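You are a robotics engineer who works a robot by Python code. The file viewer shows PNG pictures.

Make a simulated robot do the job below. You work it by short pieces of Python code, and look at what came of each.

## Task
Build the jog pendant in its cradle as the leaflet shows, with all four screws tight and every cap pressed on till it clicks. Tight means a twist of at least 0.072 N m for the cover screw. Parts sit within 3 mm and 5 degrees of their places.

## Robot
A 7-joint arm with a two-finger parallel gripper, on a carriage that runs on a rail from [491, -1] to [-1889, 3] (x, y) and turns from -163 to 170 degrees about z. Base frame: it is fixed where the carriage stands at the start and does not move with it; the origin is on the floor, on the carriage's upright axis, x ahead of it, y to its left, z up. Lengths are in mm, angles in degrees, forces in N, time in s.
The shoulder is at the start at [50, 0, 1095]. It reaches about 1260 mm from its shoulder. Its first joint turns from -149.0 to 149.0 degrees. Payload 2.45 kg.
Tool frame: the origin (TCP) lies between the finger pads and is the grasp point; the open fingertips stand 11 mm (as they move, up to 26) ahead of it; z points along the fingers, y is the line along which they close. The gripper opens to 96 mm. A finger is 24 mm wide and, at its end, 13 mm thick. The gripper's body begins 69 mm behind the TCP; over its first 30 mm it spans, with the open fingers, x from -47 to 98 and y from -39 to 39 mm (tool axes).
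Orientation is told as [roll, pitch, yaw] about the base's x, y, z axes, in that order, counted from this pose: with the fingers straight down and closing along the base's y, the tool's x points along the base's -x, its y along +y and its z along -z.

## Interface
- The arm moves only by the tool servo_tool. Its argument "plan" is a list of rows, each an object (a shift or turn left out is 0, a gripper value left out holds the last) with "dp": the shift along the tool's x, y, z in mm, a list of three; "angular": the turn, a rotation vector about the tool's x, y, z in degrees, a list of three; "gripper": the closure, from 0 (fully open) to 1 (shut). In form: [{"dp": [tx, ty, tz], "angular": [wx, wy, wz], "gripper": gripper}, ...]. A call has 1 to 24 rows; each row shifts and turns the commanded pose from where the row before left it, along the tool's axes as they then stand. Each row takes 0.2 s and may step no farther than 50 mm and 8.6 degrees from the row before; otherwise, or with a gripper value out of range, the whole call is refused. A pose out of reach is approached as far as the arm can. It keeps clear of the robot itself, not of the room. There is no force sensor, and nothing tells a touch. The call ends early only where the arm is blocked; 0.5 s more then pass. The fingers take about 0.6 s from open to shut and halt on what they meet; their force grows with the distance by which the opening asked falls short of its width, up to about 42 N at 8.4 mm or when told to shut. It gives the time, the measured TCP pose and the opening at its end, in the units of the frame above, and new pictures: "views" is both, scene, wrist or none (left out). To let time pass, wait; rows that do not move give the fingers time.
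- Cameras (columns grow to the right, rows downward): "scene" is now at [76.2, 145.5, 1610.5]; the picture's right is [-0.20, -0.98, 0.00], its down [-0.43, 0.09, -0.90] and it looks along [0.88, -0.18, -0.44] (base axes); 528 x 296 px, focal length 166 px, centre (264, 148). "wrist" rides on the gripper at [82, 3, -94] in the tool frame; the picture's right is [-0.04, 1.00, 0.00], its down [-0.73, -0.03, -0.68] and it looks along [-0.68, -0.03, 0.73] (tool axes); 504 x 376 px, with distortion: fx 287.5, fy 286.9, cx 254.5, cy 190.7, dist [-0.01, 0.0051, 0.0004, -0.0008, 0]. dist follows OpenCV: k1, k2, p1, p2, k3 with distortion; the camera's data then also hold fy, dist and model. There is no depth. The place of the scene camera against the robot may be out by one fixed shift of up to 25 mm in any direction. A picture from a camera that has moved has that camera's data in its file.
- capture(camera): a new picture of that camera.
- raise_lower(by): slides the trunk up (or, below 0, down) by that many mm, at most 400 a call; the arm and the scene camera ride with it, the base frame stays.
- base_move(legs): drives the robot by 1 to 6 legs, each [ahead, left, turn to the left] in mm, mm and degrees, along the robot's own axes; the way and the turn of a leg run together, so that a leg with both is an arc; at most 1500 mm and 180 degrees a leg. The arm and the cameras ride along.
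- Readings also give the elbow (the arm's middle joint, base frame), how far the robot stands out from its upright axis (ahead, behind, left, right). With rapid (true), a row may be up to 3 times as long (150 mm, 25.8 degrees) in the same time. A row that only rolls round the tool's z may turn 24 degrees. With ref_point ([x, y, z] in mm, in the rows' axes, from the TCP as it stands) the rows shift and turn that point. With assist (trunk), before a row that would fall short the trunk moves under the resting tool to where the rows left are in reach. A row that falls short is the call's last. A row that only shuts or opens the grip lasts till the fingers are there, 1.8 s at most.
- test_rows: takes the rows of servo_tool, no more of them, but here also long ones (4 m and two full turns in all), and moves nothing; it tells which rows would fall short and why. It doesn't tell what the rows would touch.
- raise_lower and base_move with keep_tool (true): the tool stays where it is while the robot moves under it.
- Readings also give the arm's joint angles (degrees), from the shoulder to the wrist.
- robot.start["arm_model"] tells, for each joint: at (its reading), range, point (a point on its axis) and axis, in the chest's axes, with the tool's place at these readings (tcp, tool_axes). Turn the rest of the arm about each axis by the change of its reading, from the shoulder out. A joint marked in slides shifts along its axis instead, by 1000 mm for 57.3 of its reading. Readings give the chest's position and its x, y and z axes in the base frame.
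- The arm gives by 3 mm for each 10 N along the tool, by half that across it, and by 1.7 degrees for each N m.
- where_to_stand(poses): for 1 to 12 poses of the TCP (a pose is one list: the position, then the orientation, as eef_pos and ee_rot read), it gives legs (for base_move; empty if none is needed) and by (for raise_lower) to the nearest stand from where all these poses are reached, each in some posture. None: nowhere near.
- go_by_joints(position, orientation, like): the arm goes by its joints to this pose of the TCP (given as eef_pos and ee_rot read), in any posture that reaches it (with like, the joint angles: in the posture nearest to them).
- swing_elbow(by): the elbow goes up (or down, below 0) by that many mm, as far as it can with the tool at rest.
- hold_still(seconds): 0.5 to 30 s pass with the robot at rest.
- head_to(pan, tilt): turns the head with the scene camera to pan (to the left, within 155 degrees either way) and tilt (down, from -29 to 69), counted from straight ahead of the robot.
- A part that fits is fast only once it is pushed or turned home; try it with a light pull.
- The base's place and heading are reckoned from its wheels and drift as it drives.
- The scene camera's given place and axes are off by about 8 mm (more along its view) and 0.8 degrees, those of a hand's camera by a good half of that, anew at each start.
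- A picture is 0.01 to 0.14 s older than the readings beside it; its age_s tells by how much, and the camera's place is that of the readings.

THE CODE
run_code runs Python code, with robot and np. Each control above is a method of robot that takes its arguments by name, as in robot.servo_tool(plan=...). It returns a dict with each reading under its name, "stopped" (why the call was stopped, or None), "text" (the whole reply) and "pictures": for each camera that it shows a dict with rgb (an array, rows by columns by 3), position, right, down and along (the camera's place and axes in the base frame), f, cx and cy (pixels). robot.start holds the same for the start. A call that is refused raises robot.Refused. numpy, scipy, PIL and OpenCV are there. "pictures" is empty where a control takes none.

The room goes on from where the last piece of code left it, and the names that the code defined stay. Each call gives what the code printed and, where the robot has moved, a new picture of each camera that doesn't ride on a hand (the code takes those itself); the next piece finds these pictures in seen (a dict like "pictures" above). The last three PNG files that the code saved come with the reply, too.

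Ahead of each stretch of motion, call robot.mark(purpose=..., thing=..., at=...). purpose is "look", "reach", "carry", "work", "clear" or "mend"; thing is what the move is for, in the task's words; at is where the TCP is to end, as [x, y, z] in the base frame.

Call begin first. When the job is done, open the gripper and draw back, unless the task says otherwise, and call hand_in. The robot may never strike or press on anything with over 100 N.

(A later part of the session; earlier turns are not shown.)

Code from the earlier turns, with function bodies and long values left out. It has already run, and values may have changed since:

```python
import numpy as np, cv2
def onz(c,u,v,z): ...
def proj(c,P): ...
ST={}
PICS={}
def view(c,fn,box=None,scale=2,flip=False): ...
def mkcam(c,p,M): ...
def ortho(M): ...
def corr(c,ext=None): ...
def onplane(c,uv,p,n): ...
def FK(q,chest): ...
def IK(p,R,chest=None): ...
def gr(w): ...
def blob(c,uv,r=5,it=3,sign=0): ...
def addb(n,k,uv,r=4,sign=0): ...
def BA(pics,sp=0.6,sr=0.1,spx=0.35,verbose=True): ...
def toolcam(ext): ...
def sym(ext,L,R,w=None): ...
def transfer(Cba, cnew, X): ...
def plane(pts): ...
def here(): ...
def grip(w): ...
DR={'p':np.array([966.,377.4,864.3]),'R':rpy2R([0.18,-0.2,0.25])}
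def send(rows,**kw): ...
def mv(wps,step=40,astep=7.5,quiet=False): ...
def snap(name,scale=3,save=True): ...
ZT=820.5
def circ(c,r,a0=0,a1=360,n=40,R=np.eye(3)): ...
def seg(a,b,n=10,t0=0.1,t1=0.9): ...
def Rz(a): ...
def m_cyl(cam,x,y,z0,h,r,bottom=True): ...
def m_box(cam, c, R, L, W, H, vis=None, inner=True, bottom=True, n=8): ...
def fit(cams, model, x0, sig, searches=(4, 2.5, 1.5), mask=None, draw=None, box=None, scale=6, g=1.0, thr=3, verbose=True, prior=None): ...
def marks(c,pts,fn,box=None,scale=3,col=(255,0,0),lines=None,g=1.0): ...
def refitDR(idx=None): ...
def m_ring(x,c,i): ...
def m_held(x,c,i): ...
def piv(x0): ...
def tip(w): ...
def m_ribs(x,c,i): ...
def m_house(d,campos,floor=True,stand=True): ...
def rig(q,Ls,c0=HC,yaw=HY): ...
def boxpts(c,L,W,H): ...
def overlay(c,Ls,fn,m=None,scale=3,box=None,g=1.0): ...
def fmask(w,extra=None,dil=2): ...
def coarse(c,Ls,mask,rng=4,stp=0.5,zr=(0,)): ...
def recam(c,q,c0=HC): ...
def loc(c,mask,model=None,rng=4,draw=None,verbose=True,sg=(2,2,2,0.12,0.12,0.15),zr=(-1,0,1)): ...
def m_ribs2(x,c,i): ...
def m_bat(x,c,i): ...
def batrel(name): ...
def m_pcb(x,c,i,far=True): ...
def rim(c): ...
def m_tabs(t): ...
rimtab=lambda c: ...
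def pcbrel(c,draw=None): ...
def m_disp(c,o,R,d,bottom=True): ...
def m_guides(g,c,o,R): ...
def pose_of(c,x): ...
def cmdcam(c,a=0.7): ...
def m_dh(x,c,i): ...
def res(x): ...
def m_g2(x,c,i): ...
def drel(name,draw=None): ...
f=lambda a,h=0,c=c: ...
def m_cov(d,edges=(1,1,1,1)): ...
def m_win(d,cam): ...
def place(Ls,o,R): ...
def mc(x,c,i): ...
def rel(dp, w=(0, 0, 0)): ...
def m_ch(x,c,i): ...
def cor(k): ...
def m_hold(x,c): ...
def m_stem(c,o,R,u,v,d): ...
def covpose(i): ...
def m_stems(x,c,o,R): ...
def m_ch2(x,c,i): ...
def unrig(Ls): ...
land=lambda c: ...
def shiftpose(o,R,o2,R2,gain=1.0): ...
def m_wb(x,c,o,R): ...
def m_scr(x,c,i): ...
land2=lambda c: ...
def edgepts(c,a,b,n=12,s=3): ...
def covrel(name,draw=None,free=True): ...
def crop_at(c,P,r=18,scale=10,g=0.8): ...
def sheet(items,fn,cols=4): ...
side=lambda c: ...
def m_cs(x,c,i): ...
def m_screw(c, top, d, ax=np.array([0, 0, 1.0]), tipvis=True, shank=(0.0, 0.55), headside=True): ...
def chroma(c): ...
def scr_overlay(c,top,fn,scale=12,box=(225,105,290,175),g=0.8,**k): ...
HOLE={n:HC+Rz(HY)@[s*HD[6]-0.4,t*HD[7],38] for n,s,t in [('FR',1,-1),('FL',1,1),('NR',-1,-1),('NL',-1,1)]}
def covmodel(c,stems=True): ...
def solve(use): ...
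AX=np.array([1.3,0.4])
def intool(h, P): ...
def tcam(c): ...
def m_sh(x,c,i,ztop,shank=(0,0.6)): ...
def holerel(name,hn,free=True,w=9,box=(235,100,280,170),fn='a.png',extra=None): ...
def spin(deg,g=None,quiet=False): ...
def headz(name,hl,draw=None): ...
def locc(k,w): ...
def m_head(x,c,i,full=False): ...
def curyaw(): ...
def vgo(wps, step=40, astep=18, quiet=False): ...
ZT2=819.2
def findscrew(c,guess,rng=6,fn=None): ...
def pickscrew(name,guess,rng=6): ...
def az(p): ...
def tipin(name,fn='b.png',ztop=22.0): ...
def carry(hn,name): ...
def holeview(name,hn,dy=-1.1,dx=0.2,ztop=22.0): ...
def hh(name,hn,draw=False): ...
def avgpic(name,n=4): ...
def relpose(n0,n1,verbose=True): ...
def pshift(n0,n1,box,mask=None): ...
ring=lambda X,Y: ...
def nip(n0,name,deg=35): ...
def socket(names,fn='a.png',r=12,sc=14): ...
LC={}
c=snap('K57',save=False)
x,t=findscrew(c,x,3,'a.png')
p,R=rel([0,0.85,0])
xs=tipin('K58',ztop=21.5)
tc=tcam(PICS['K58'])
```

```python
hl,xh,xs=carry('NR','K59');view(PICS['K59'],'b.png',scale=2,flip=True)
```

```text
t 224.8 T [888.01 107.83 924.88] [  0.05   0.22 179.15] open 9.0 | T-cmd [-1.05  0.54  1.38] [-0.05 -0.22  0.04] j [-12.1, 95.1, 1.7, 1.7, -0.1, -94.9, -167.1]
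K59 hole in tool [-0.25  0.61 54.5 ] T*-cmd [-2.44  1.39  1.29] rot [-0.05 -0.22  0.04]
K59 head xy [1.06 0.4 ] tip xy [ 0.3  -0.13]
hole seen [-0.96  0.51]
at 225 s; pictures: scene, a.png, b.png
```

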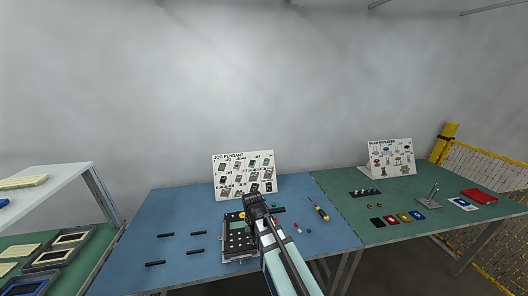

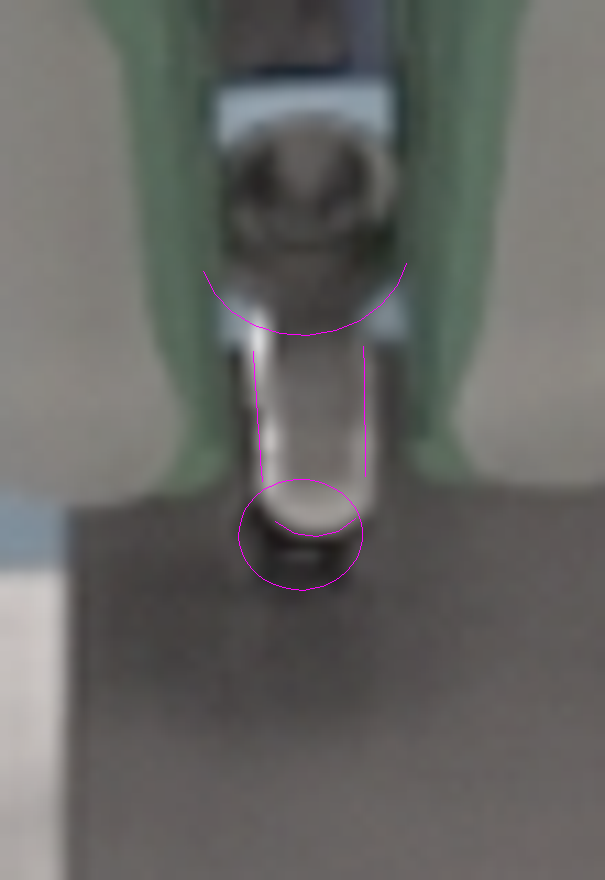

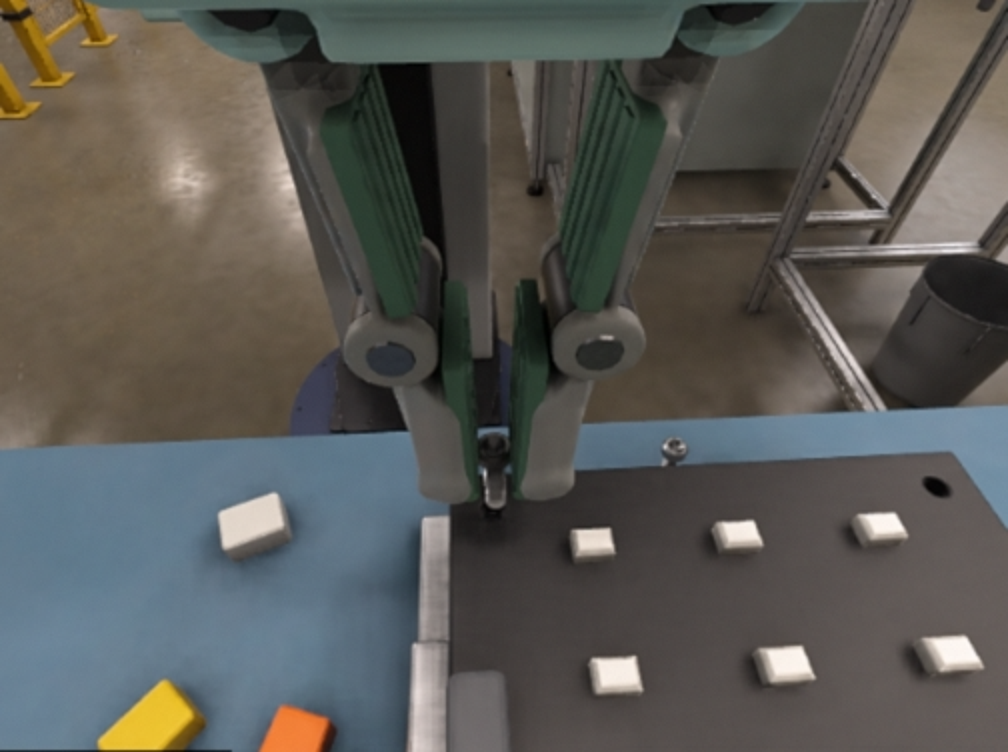

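```python
p,R=rel([-0.8,0.55,4.8]);mv([(p,R,None)])
hl,x=holeview('K60','NR',dy=-0.1,dx=-0.7)
```

```text
t 225.5 T [885.86 107.45 920.35] [  0.06   0.31 179.13] open 9.0 | T-cmd [-2.39  0.69  1.65] [-0.06 -0.31  0.01] eef-cmd [-0.95 -0.06  1.3 ] j [-12.1, 94.6, 1.6, 1.6, -0.1, -94.3, -167.1]
K60 hole in tool [ 0.89  0.51 48.99] T*-cmd [-2.78  1.8   0.59] rot [-0.06 -0.31  0.01]
K60 head xy [0.87 0.39] tip xy [ 0.16 -0.09]
at 225 s; pictures: scene, a.png
```

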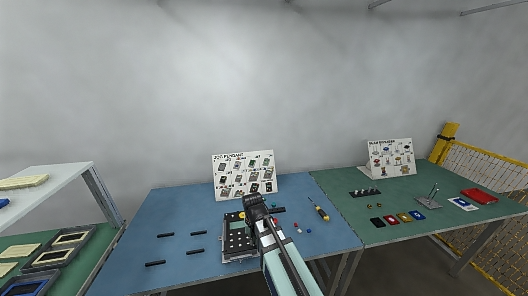

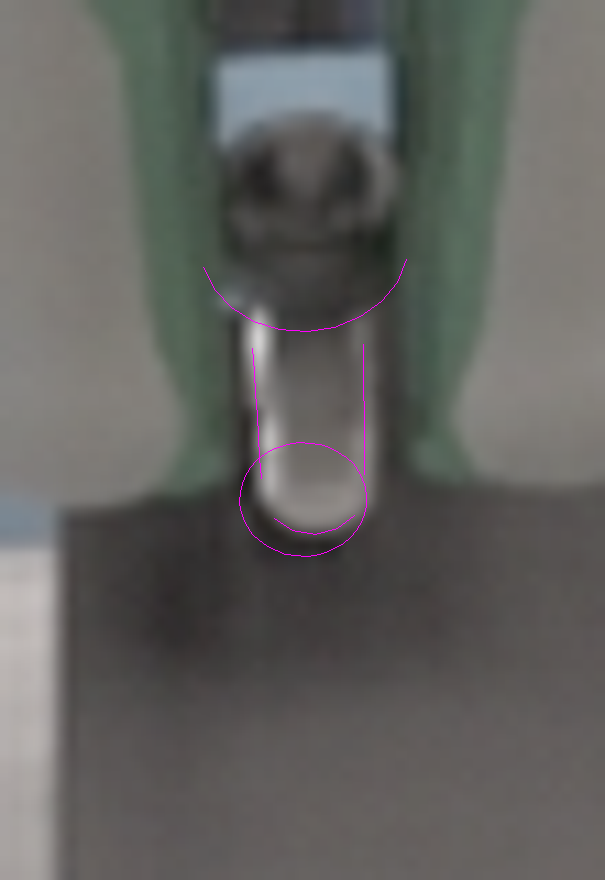

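```python
p,R=rel([0.1,0.6,0.2]);p1,_=rel([0.2,0.6,5]);p2,_=rel([0.3,0.5,11.0]);mv([(p,R,None),(p1,R,None,2.5),(p2,R,None,3)])
hl,x=holeview('K61','NR',dy=-0.1,dx=-0.7)
```

```text
t 226.8 T [887.83 107.52 910.97] [  0.07   0.29 179.14] open 9.0 | T-cmd [-0.71  1.26  3.27] [-0.07 -0.29  0.02] eef-cmd [-1.04  0.55  2.3 ] j [-12.0, 93.6, 1.6, 1.6, -0.1, -93.2, -167.2]
K61 hole in tool [ 0.25  0.48 40.03] T*-cmd [-2.34  2.27  2.68] rot [-0.07 -0.29  0.02]
K61 head xy [0.69 0.39] tip xy [ 1.97 -0.31]
at 227 s; pictures: scene, a.png
```

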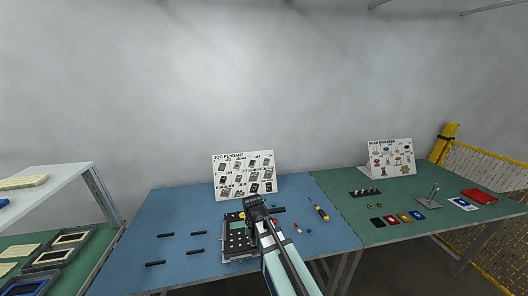

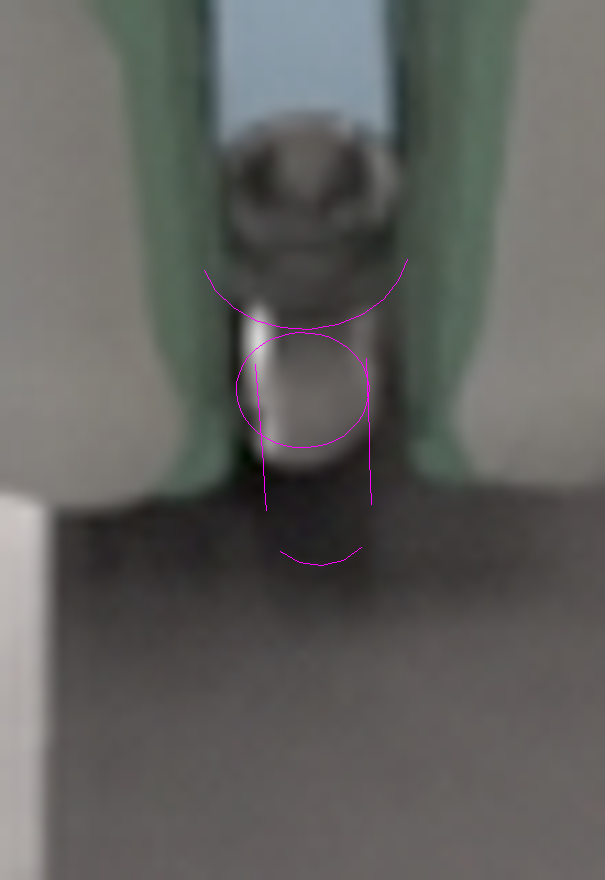

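```python
p,R=rel([0,0,-3.2]);p1,_=rel([0,0.8,-3.2]);p2,_=rel([0,0.8,0.5]);mv([(p,R,None),(p1,R,None),(p1,R,None),(p2,R,None,2)])
hl,x=holeview('K62','NR',dy=-0.1,dx=-0.7)
```

```text
t 228.2 T [887.47 105.49 907.94] [ -0.     0.32 179.1 ] open 9.0 | T-cmd [-1.05  0.03  0.74] [-0.   -0.32 -0.01] eef-cmd [-0.73 -0.15  0.4 ] j [-11.9, 93.2, 1.6, 1.6, -0.1, -93.0, -167.3]
K62 hole in tool [ 0.61 -0.32 36.59] T*-cmd [-2.69  2.19 -0.24] rot [-0.   -0.32 -0.01]
K62 head xy [0.72 0.39] tip xy [0.67 0.12]
at 228 s; pictures: scene, a.png
```

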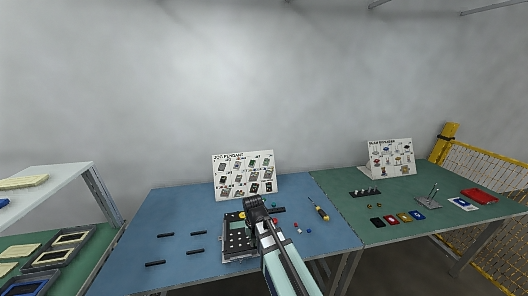

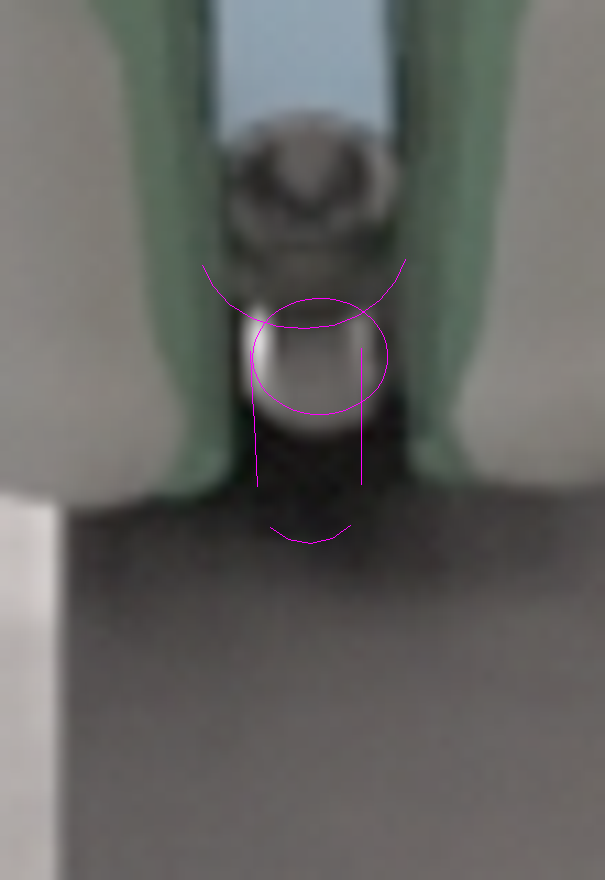

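```python
p,R=rel([0,-0.6,8.0]);mv([(p,R,None,3)])
snap('K63',save=False);sheet([hh('K63','NR')],'a.png',1);view(PICS['K63'],'b.png',box=(130,60,330,230),scale=5,flip=True)
```

```text
t 229.0 T [887.28 105.91 900.91] [  0.12   0.27 179.23] open 9.0 | T-cmd [-1.26 -0.15  1.71] [-0.12 -0.27  0.12] eef-cmd [ 0.06 -0.25  0.6 ] j [-11.9, 92.4, 1.6, 1.6, -0.1, -92.2, -167.2]
K63 yaw 179 open 9.0 hole [ 0.82 -0.36 30.06] head z 23.47 y 0.13  h 6.59 cmdz 899.2
at 229 s; pictures: scene, a.png, b.png
```

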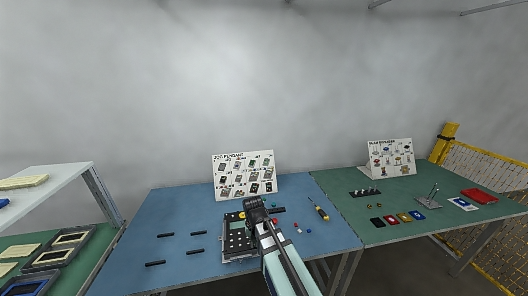

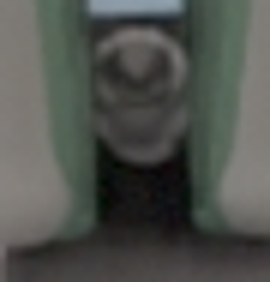

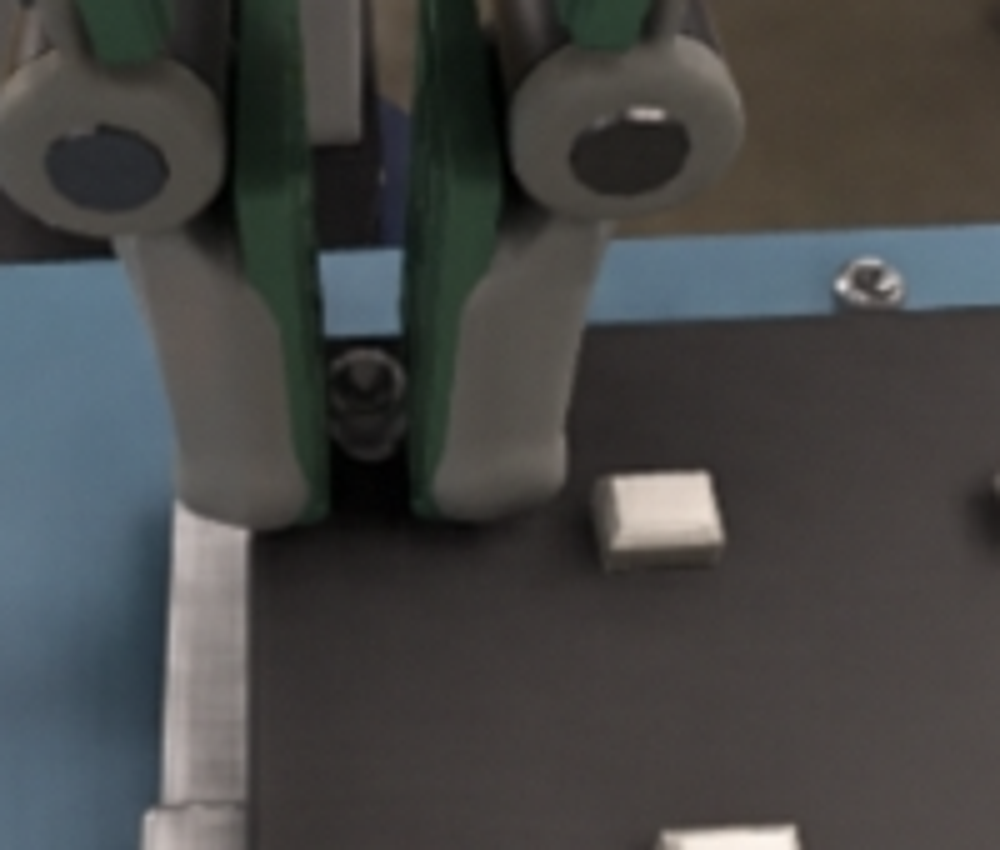

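```python
robot.mark(purpose='work',thing='cover screw',at=[888.,106.,898.])
spin(334);avgpic('K64');a=hh('K64','NR')
grip(14);avgpic('K65');b=hh('K65','NR');relpose('K64','K65');print(ST['r']['joint angles'])
sheet([a,b],'a.png',2);view(PICS['K65'],'b.png',box=(130,60,330,230),scale=5,flip=True)
```

```text
t 232.3 j7 166.5 open 9.0 T-cmd [-1.37 -0.04  0.54] yaw lag [-0.09 -0.03 -0.19]
K64 yaw -155 open 9.0 hole [ 1.12 -0.35 28.85] head z 21.15 y 0.09  h 7.70 cmdz 899.2
opening 14.1 
K65 yaw -155 open 14.1 hole [ 1.31 -0.93 29.61] head z 21.21 y 0.05  h 8.40 cmdz 899.2
K64 -> K65 shift [-0.1   0.   -0.14] turn [-0.12  0.13  0.19] n 148 med 0.167
[-12.0, 92.3, 1.6, 1.6, -0.1, -92.2, 166.6]
at 233 s; pictures: scene, a.png, b.png
```

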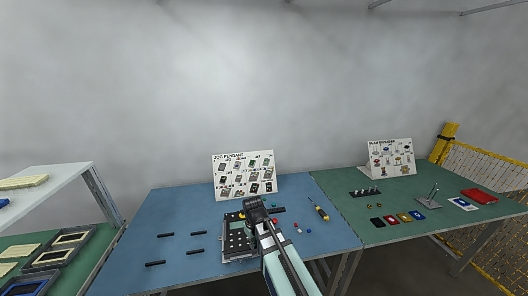

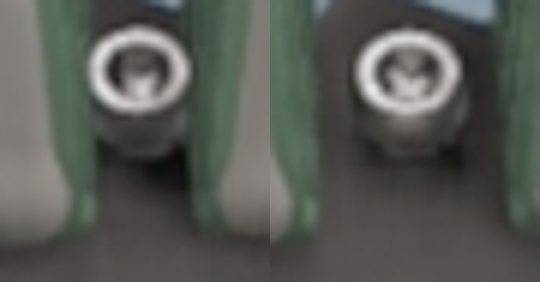

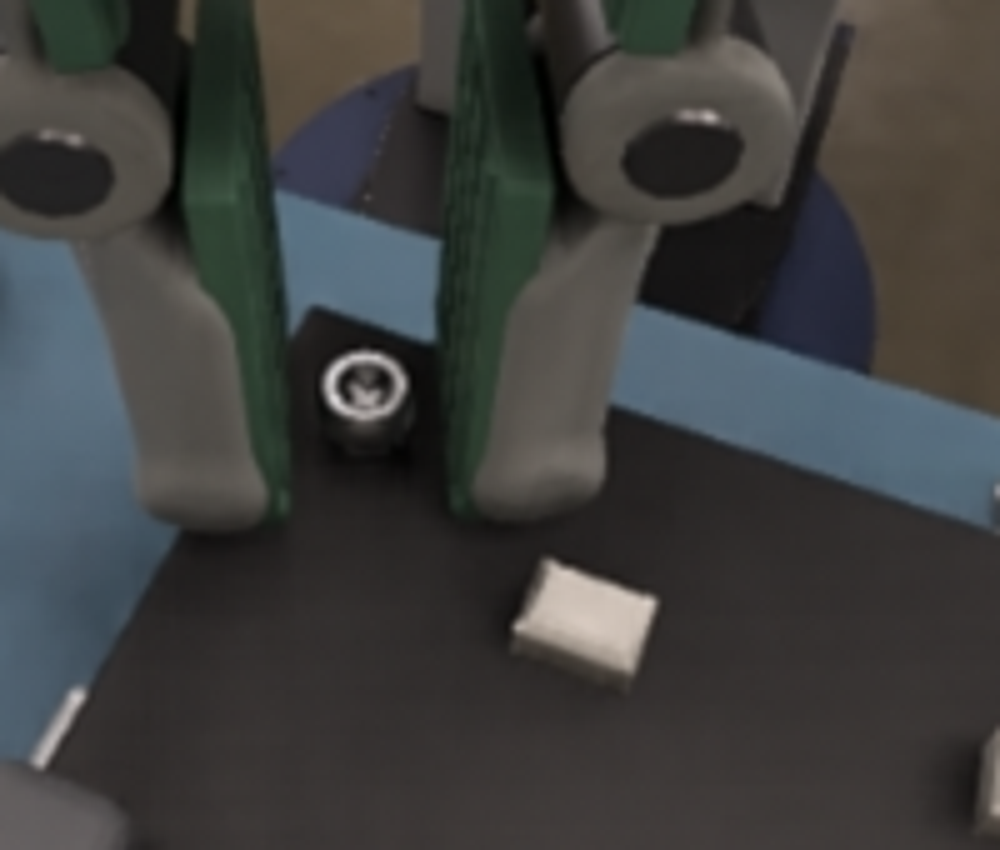

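```python
def windback(lift=6.5,dz=0.,dxy=(0,0),deg=334,w=None):
    # rise over the key stems, turn back, come down (dxy in the final tool axes)
    n=int(np.ceil(deg/23.9));rows=[{'dp':[0,0,-lift]}]+[{'angular':[0,0,-deg/n]} for _ in range(n)]+[{'dp':[dxy[0],dxy[1],0]},{'dp':[0,0,(lift+dz)*0.6]},{'dp':[0,0,(lift+dz)*0.4]}]
    if w: rows[0]['gripper']=gr(w)
    if not(dxy[0] or dxy[1]): rows.pop(-3)
    r=send(rows);print('t',r['t'],'j7',r['joint angles'][6],'open',r['opening']);return r
windback(6.,0.);snap('K66',save=False);a=hh('K66','NR')
grip(0);avgpic('K67');b=hh('K67','NR')
p,R=rel([0,0,8]);mv([(p,R,None,2.7)]);avgpic('K68');c=hh('K68','NR');relpose('K67','K68')
print('head',pshift('K67','K68',(240,135,275,165),ring))
sheet([a,b,c],'a.png',3)
```

```text
t 236.8 j7 -167.2 open 14.1
K66 yaw 179 open 14.1 hole [-0.84 -1.35 30.7 ] head z 24.37 y 0.11  h 6.33 cmdz 899.2
opening 8.8 
K67 yaw 179 open 8.8 hole [ 1.23 -0.39 28.36] head z 21.01 y 0.06  h 7.35 cmdz 899.2
t 238.1 T [888.41 106.68 900.18] [  0.03   0.15 179.01] open 8.8 | T-cmd [-0.13  0.63  8.98] [-0.03 -0.15 -0.11] eef-cmd [-0.44 -0.75  7.1 ] j [-11.9, 92.2, 1.6, 1.6, 0.0, -92.1, -167.2]
K68 yaw 179 open 8.8 hole [ 0.92 -0.39 28.59] head z 21.36 y 0.07  h 7.23 cmdz 891.2
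K67 -> K68 shift [-0.01  0.01  0.14] turn [0.09 0.11 0.02] n 166 med 0.213
head [-0.02  0.12]
at 238 s; pictures: scene, a.png
```

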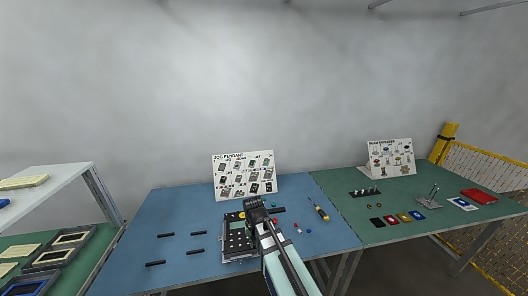

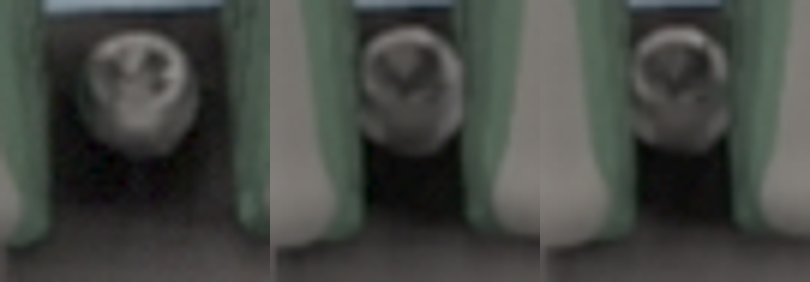

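```python
p,R=rel([0,0,-7.4]);mv([(p,R,None,4)])
spin(334);avgpic('K69');a=hh('K69','NR');grip(14)
windback(6.5,0.6);r=grip(0);snap('K70',save=False);b=hh('K70','NR')
if r['opening']>7.5: spin(334)
avgpic('K71');c=hh('K71','NR')
def adv(n0,n1,box): 
    a=pshift(n0,n1,(240,135,275,165),ring);b=pshift(n0,n1,box);print(n0,n1,'head',a,'ref',b,'advance px',round(b[1]-a[1],2))
adv('K64','K69',(248,155,268,172));adv('K69','K71',(248,155,268,172))
sheet([a,b,c],'a.png',3)
```

```text
t 238.8 T [888.39 106.84 900.28] [  0.11   0.08 179.01] open 8.8 | T-cmd [-0.15  0.79  1.68] [-0.11 -0.08 -0.1 ] eef-cmd [-0.44 -0.75 -0.2 ] j [-11.9, 92.4, 1.6, 1.6, 0.0, -92.3, -167.2]
t 242.2 j7 166.9 open 8.8 T-cmd [-1.73  0.88 -0.15] yaw lag [0.06 0.04 0.07]
K69 yaw -155 open 8.8 hole [ 0.44 -1.42 29.17] head z 21.93 y 0.07  h 7.24 cmdz 898.6
opening 13.5 
t 246.5 j7 -167.5 open 13.5
opening 8.7 
K70 yaw 179 open 8.7 hole [ 0.49 -0.47 27.76] head z 21.77 y 0.04  h 5.99 cmdz 898.0
t 250.6 j7 166.7 open 8.7 T-cmd [ 0.41 -0.6   0.28] yaw lag [-0.09 -0.06 -0.08]
K71 yaw -155 open 8.7 hole [ 0.36 -1.29 28.39] head z 21.95 y 0.07  h 6.44 cmdz 898.0
K64 K69 head [0.01 0.16] ref [-0.09  0.28] advance px 0.11
K69 K71 head [0.   0.03] ref [-0.01  0.47] advance px 0.44
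at 251 s; pictures: scene, a.png
```

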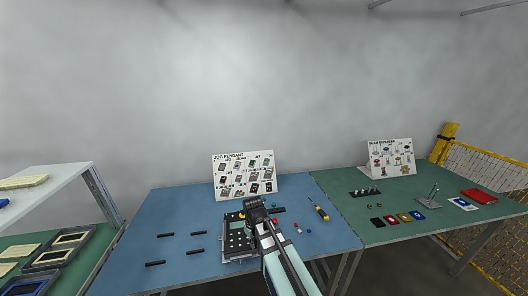

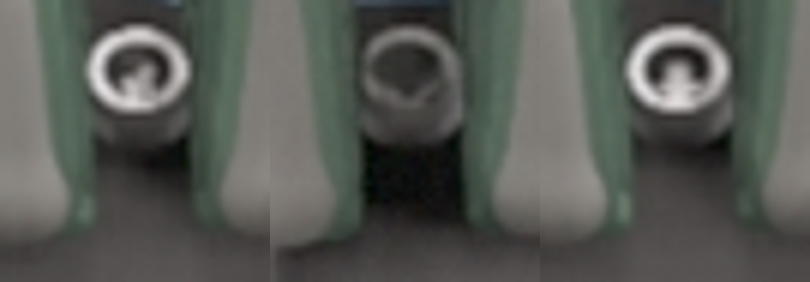

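```python
SB=(195,90,232,122)
adv('K64','K69',SB);adv('K69','K71',SB)
grip(14);windback(7.5,0.6);r=grip(0);snap('K72',save=False);a=hh('K72','NR')
if r['opening']>7.5:
    spin(334);avgpic('K73');b=hh('K73','NR');adv('K71','K73',SB)
    grip(14);windback(8,0.3);r=grip(0);snap('K74',save=False);c=hh('K74','NR')
    if r['opening']>7.5:
        spin(334);avgpic('K75');d=hh('K75','NR');adv('K73','K75',SB)
        sheet([a,b,c,d],'b.png',4);socket(['K64','K69','K71','K73','K75'])
```

```text
K64 K69 head [0.01 0.16] ref [-0.23  0.86] advance px 0.7
K69 K71 head [0.   0.03] ref [-0.08  0.86] advance px 0.83
opening 13.8 
t 255.1 j7 -167.6 open 13.8
opening 8.9 
K72 yaw 179 open 8.9 hole [ 1.37 -0.46 27.11] head z 21.40 y 0.08  h 5.70 cmdz 897.4
t 259.2 j7 166.6 open 8.9 T-cmd [-0.7   0.96  0.2 ] yaw lag [ 0.11 -0.13 -0.13]
K73 yaw -155 open 8.9 hole [ 0.83 -1.27 28.21] head z 22.35 y 0.09  h 5.87 cmdz 897.4
K71 K73 head [-0.23 -1.37] ref [-0.02 -0.89] advance px 0.48
opening 14.6 
t 263.7 j7 -167.5 open 14.6
opening 8.8 
K74 yaw 179 open 8.8 hole [ 1.28 -0.41 27.07] head z 21.88 y 0.09  h 5.19 cmdz 897.1
t 267.6 j7 166.8 open 8.8 T-cmd [-1.14  0.21  1.5 ] yaw lag [ 0.07  0.21 -0.01]
K75 yaw -155 open 8.8 hole [ 0.81 -1.43 28.45] head z 22.71 y 0.11  h 5.74 cmdz 897.1
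K73 K75 head [ 0.05 -0.49] ref [ 0.1  -0.12] advance px 0.37
at 268 s; pictures: scene, b.png, a.png
```

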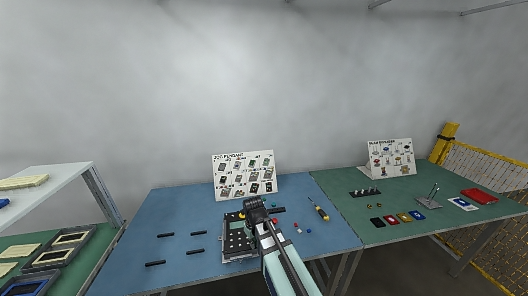

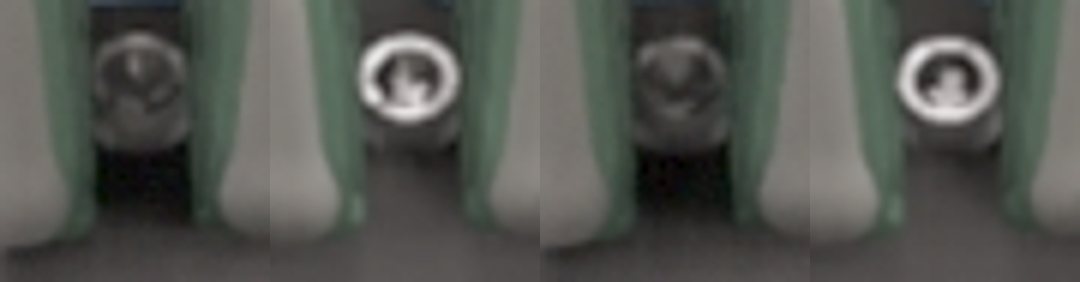

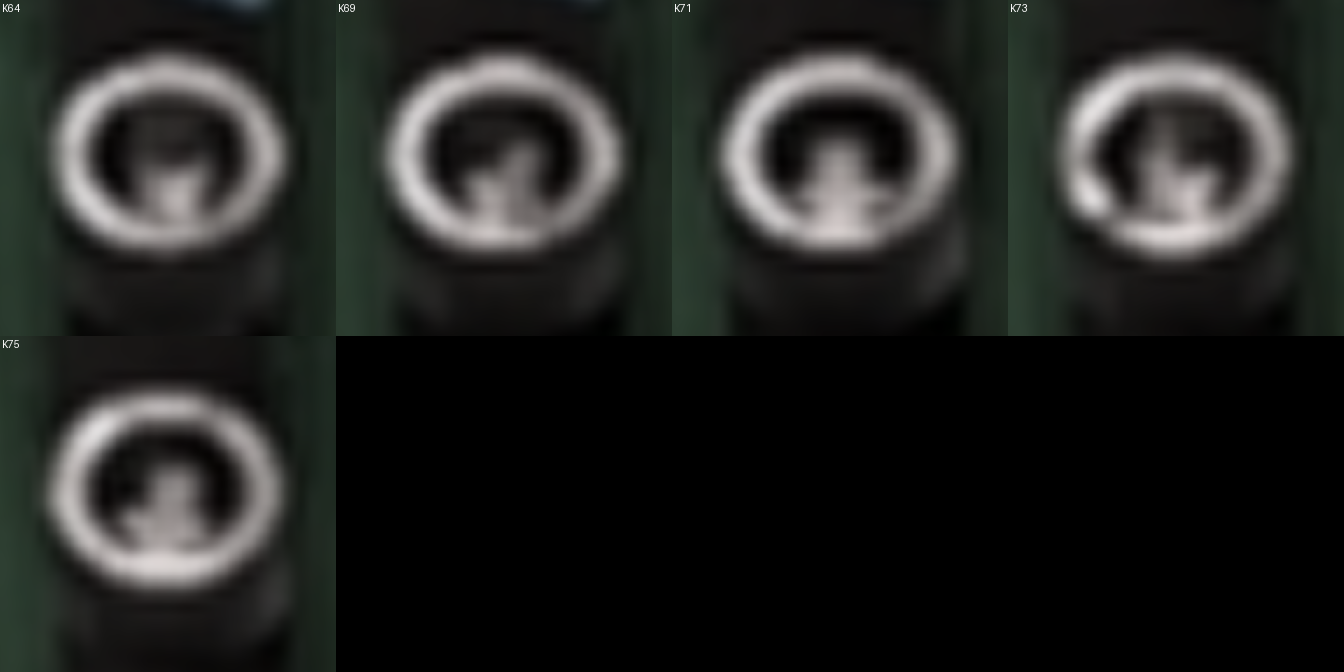

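```python
robot.mark(purpose='clear',thing='cover screw',at=[888.,106.,925.])
grip(14);avgpic('K76')
obs=[]
for n in ['K59','K62','K76']:
    c=cor(n);LC[n]=loc(c,fmask(c['op'],[boxpts([1,0.5,48],10,10,28)]),model=covmodel,verbose=False,sg=(3,3,3,.12,.12,.15),zr=(-2,-1,0,1,2))
g3=np.ravel(onz(LC['K59'],166.5,151,ZT+24.5));print(g3)
view(PICS['K76'],'a.png',scale=2,flip=True)
for n in PICS:
    c=cor(n);u=proj(c,[851,176,830])[0];d=np.array([851,176,830])-c['position']
    if 0<u[0]<504 and 0<u[1]<340 and d@c['along']>0 and d[0]>-5: print(n,u.round(0),np.linalg.norm(d).round(0),end='; ')
```

```text
opening 13.6 
[852.84 173.37 845.  ]
W0 [416. 136.] 503.0;
at 268 s; pictures: scene, a.png
```

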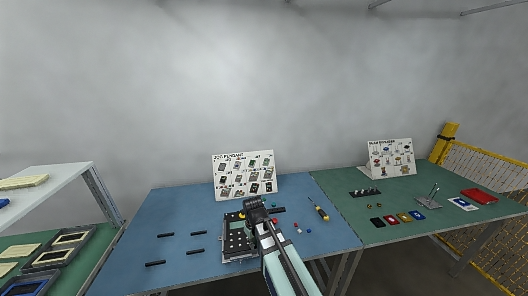

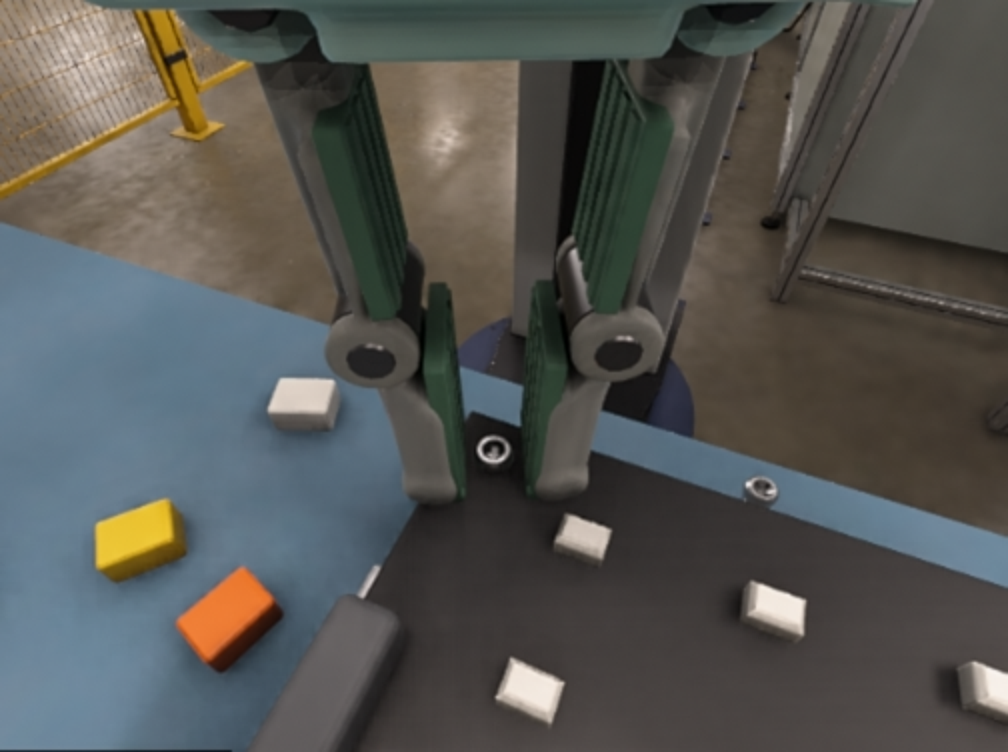

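```python
p=DR['p'].copy();y=curyaw();tgt=np.array([851.5,172.5,910.]);y1=0.
robot.mark(purpose='reach',thing='cover screw',at=[852.,173.,867.])
d=tgt-p;d[2]=0;print(y)
vgo([(p+[0,0,14],None,None,14),(p+0.15*d+[0,0,24],y+0.15*(y1-y),20),(p+d+[0,0,20],y1,None,40),(tgt,y1,None,18)])
c=snap('K77',scale=2);x,t=findscrew(c,g3[:2],6,'a.png')
```

```text
-154.8844761296564
t 271.0 T [849.19 174.61 911.24] [ 0.07 -0.24  0.21] open 19.4 | T-cmd [-2.31  2.11  1.24] [ 0.07 -0.24  0.21] j [-20.4, 93.7, 1.1, 1.1, 0.0, -93.4, 20.2]
screw [851.1  172.73] head top in tool [-0.02 -0.48 64.87]
at 271 s; pictures: scene, K77.png, a.png
```

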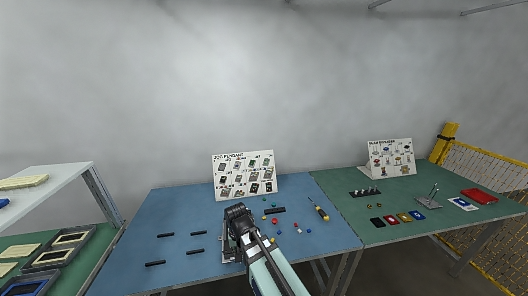

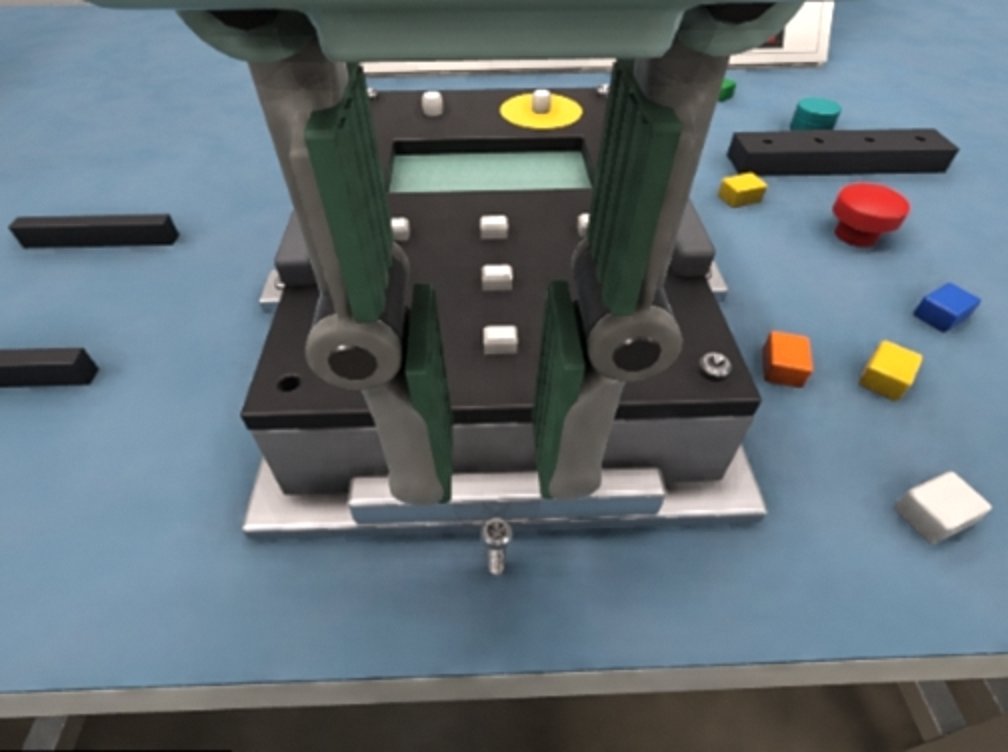

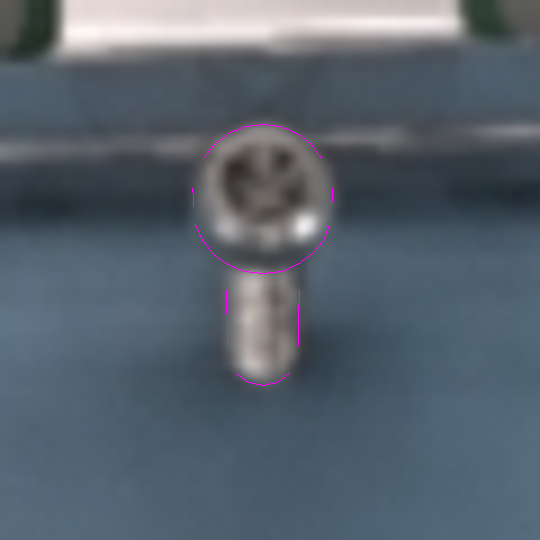

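```python
cc=cmdcam(cor('K77'));u,v=proj(cc,[*x,ZT2+14])[0];b=(int(u-30),int(v-30),int(u+30),int(v+30))
def raw(xs,ys): return b[2]-xs/9-0.5,b[3]-ys/9-0.5
P0=np.ravel(onz(cc,*raw(120,226),ZT2));print('plate foot',P0,'in tool',cc['Rt'].T@(P0-cc['T']))
for ys,dx in((147,0),(140,1),(48,1),(48,2)):
    print(ys,np.ravel(onplane(cc,raw(120,ys),P0+[dx,0,0],np.array([1.,0,0]))))
h=loc(cor('K77'),fmask(20),model=covmodel,sg=(3,3,3,.12,.12,.15),zr=(-2,-1,0,1,2));LC['K77']=h
print('near edge in tool',intool(h,[875.6,173,871]))
```

```text
plate foot [861.29 182.93 819.2 ] in tool [-10.14   9.65  91.23]
147 [861.29 182.44 831.26]
140 [862.29 182.47 830.41]
48 [862.29 181.95 843.16]
48 [863.29 182.02 841.44]
fit [-2.04  0.76  1.02 -0.17 -0.13 -0.01] sd [0.14 0.12 0.1  0.09 0.04 0.07] n 115 med|e| 0.41
  T* [851.41 173.6  910.53] [ 0.24 -0.11  0.22] T*-cmd [-0.09  1.1   0.53]
near edge in tool [-24.62  -0.88  40.22]
at 271 s; pictures: none, as the robot has not moved
```

```python
d=DR['R']@[t[0]-(-0.2),t[1]-AX[1],0];p=DR['p']+d
vgo([([p[0],p[1],892],None,None,18),([p[0],p[1],877],None,None,8)])
c=snap('K78',save=False);x,t=findscrew(c,x,3,'a.png');view(PICS['K78'],'b.png',box=(180,60,330,200),scale=6,flip=True)
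```

```text
t 272.1 T [851.01 172.49 877.46] [ 0.17 -0.19  0.08] open 19.4 | T-cmd [-0.31  0.87  0.46] [ 0.17 -0.19  0.08] j [-20.3, 89.9, 1.1, 1.1, 0.0, -89.6, 20.2]
screw [851.34 172.6 ] head top in tool [-0.01  0.63 31.64]
at 272 s; pictures: scene, a.png, b.png
```

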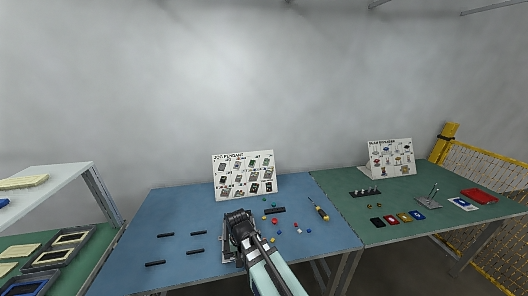

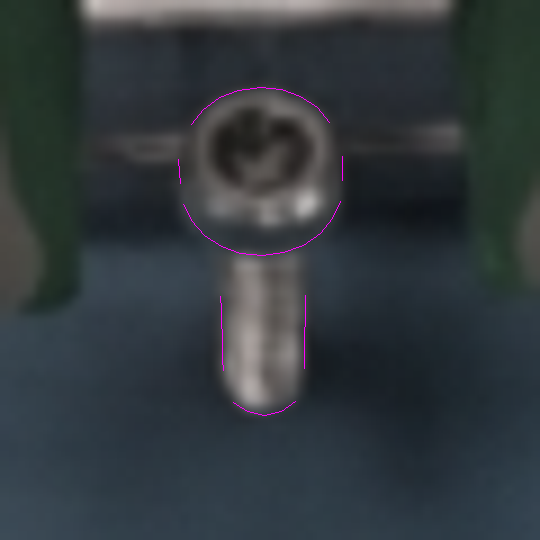

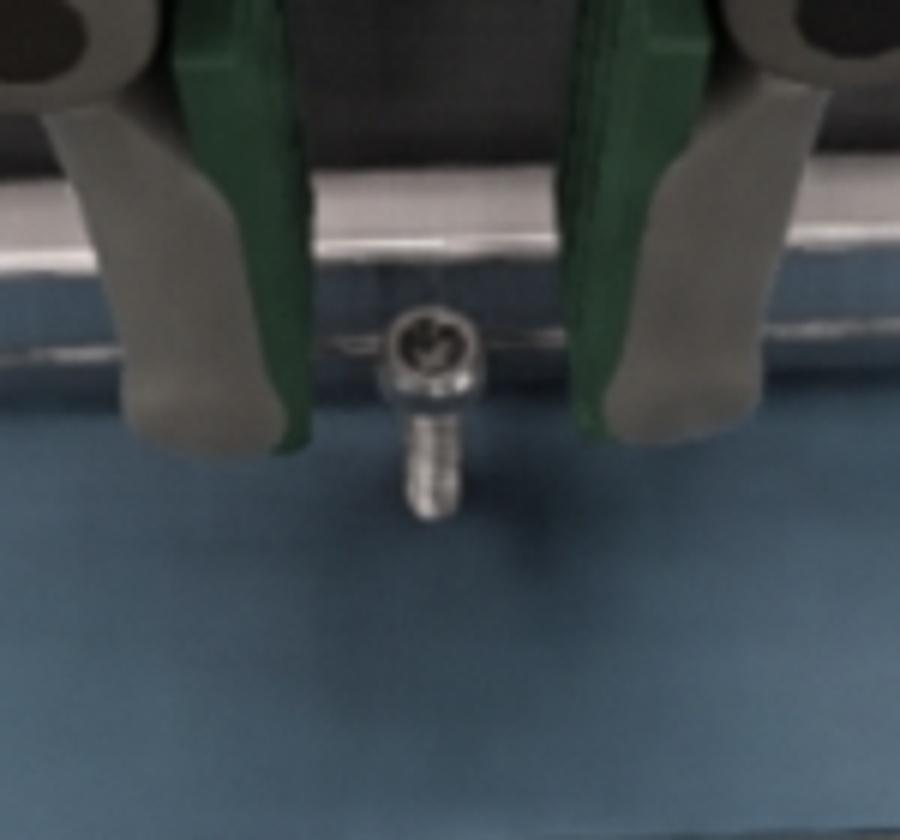

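```python
p,R=rel([0,0.1,10]);mv([(p,R,None,5)])
c=snap('K79',save=False);x,t=findscrew(c,x,3,'a.png');relpose('K78','K79')
if abs(t[1]-AX[1])<0.8 and abs(t[0])<1.5:
    grip(0);snap('K80',save=False);xs=tipin('K80',ztop=21.8);tc=tcam(PICS['K80'])
    marks(tc,[],'b.png',(230,90,285,170),9,g=0.6,lines=[proj(tc,l) for l in m_sh(xs,tc,0,21.8)])
```

```text
t 273.1 T [850.28 172.38 867.83] [ 0.05 -0.23  0.06] open 19.4 | T-cmd [-1.04  0.66  0.83] [ 0.05 -0.23  0.06] eef-cmd [0.28 1.08 0.8 ] j [-20.3, 88.8, 1.1, 1.1, 0.0, -88.5, 20.2]
screw [851.19 172.76] head top in tool [-0.09  0.83 21.75]
K78 -> K79 shift [ 0.35 -0.24  9.83] turn [-0.05  0.09 -0.01] n 121 med 0.652
opening 8.8 
K80 head xy [1.03 0.34] tip xy [-1.07  0.5 ]
at 274 s; pictures: scene, a.png, b.png
```

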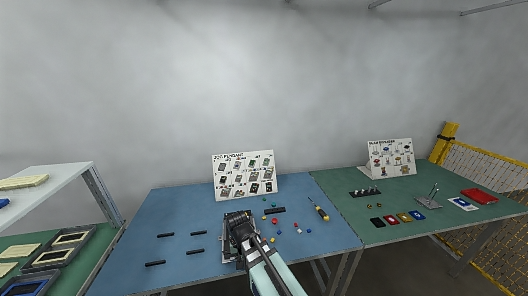

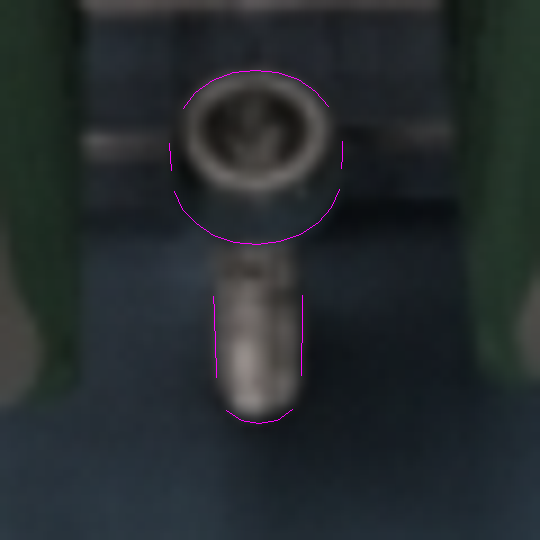

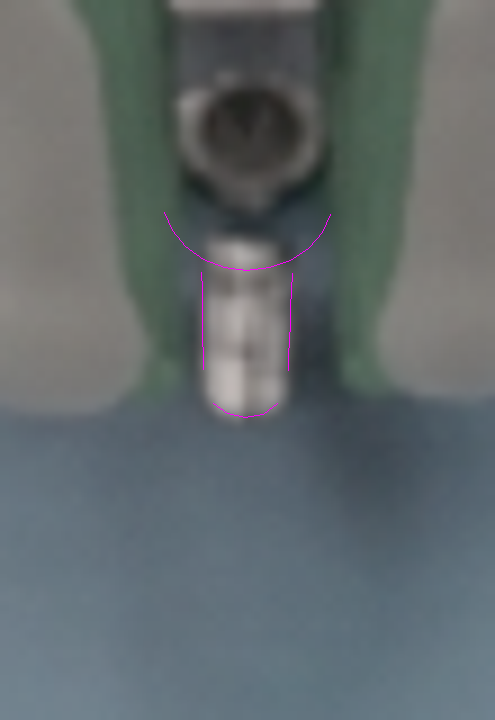

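```python
hl,xh,xs=carry('NL','K81');view(PICS['K81'],'b.png',scale=2,flip=True)
```

```text
t 277.6 T [888.11 234.03 923.1 ] [   0.01   -0.   -168.11] open 8.8 | T-cmd [-1.49  1.63 -0.4 ] [-0.01  0.    0.03] j [-24.7, 94.6, 2.9, 2.9, -0.1, -94.6, -167.2]
K81 hole in tool [ 0.56 -0.59 52.6 ] T*-cmd [-2.76 -0.16 -0.6 ] rot [-0.01  0.    0.03]
K81 head xy [2.08 0.32] tip xy [2.04 0.67]
hole seen [-0.06 -1.25]
at 278 s; pictures: scene, a.png, b.png
```

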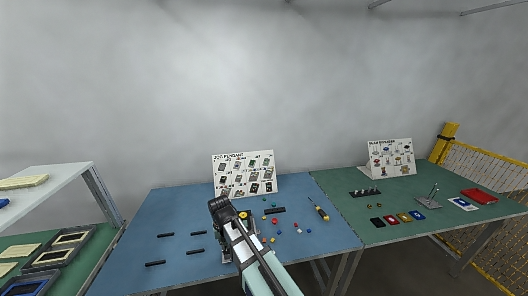

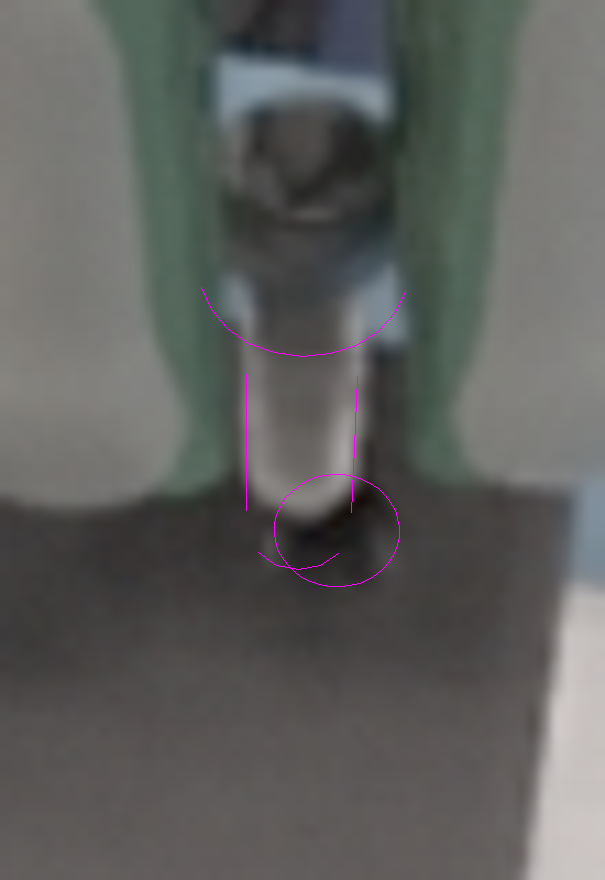

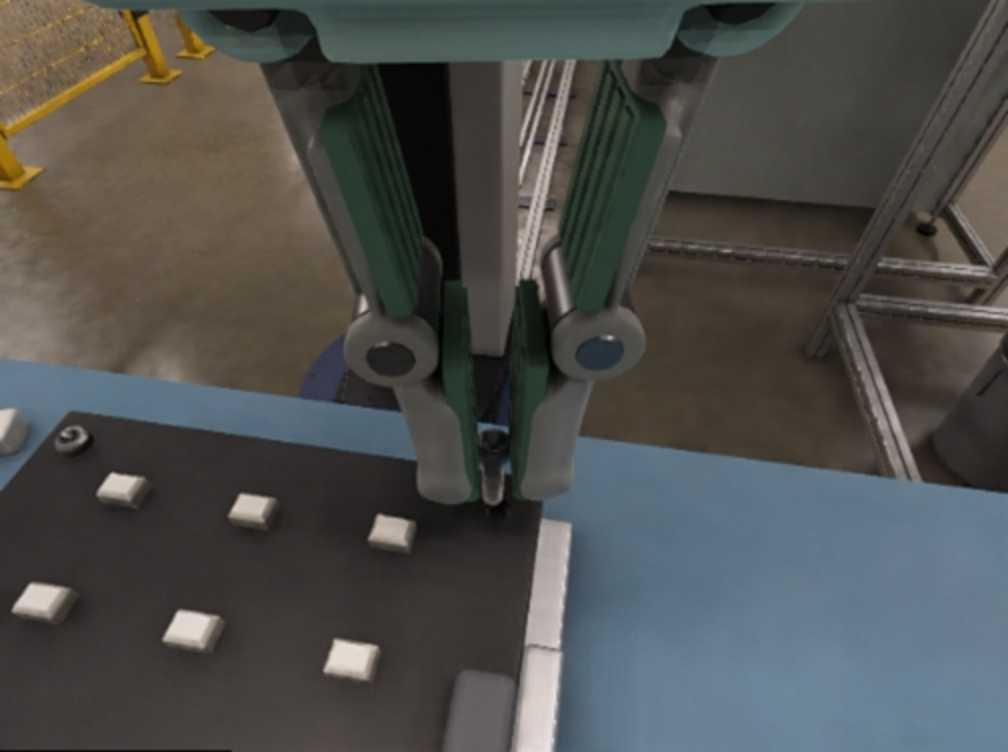

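```python
avgpic('K82',6);c=cor('K82');mk=fmask(9,[boxpts([1,0.5,48],10,10,28)])
h=loc(c,mk,model=covmodel,draw='b.png',sg=(3,3,3,.12,.12,.15),zr=(-2,-1,0,1,2));hl=intool(h,HOLE['NL']);print(hl)
t=tcam(PICS['K82']);x=fit([t],lambda x,c,i:m_sh(x,c,i,22.),[-0.4,0.35,-0.6,0.5],[0.7,0.1,2,2],searches=(1.5,1,1));print(x)
t2=dict(t);t2['rgb']=np.clip(t['rgb'].astype(float)*4.5,0,255).astype(np.uint8)
sheet([marks(t2,[],'/tmp/t.png',(235,100,280,140),14,g=0.8),marks(t2,[],'/tmp/t.png',(235,100,280,140),14,g=0.8,lines=[proj(t,l) for l in m_sh(x,t,0,22.0)+[circ(hl,3.1)]])],'a.png',2)
```

```text
fit [ 1.25  2.07 -0.01  0.09  0.06  0.08] sd [0.1  0.12 0.21 0.08 0.1  0.06] n 93 med|e| 0.25
  T* [886.85 232.24 922.9 ] [   0.11    0.04 -168.19] T*-cmd [-2.76 -0.16 -0.6 ]
[ 0.55 -0.59 52.6 ]
fit [-0.31  0.41 -0.75  0.75] sd [0.12 0.09 0.18 0.12] n 21 med|e| 0.29
[-0.31  0.41 -0.75  0.75]
at 278 s; pictures: b.png, a.png
```

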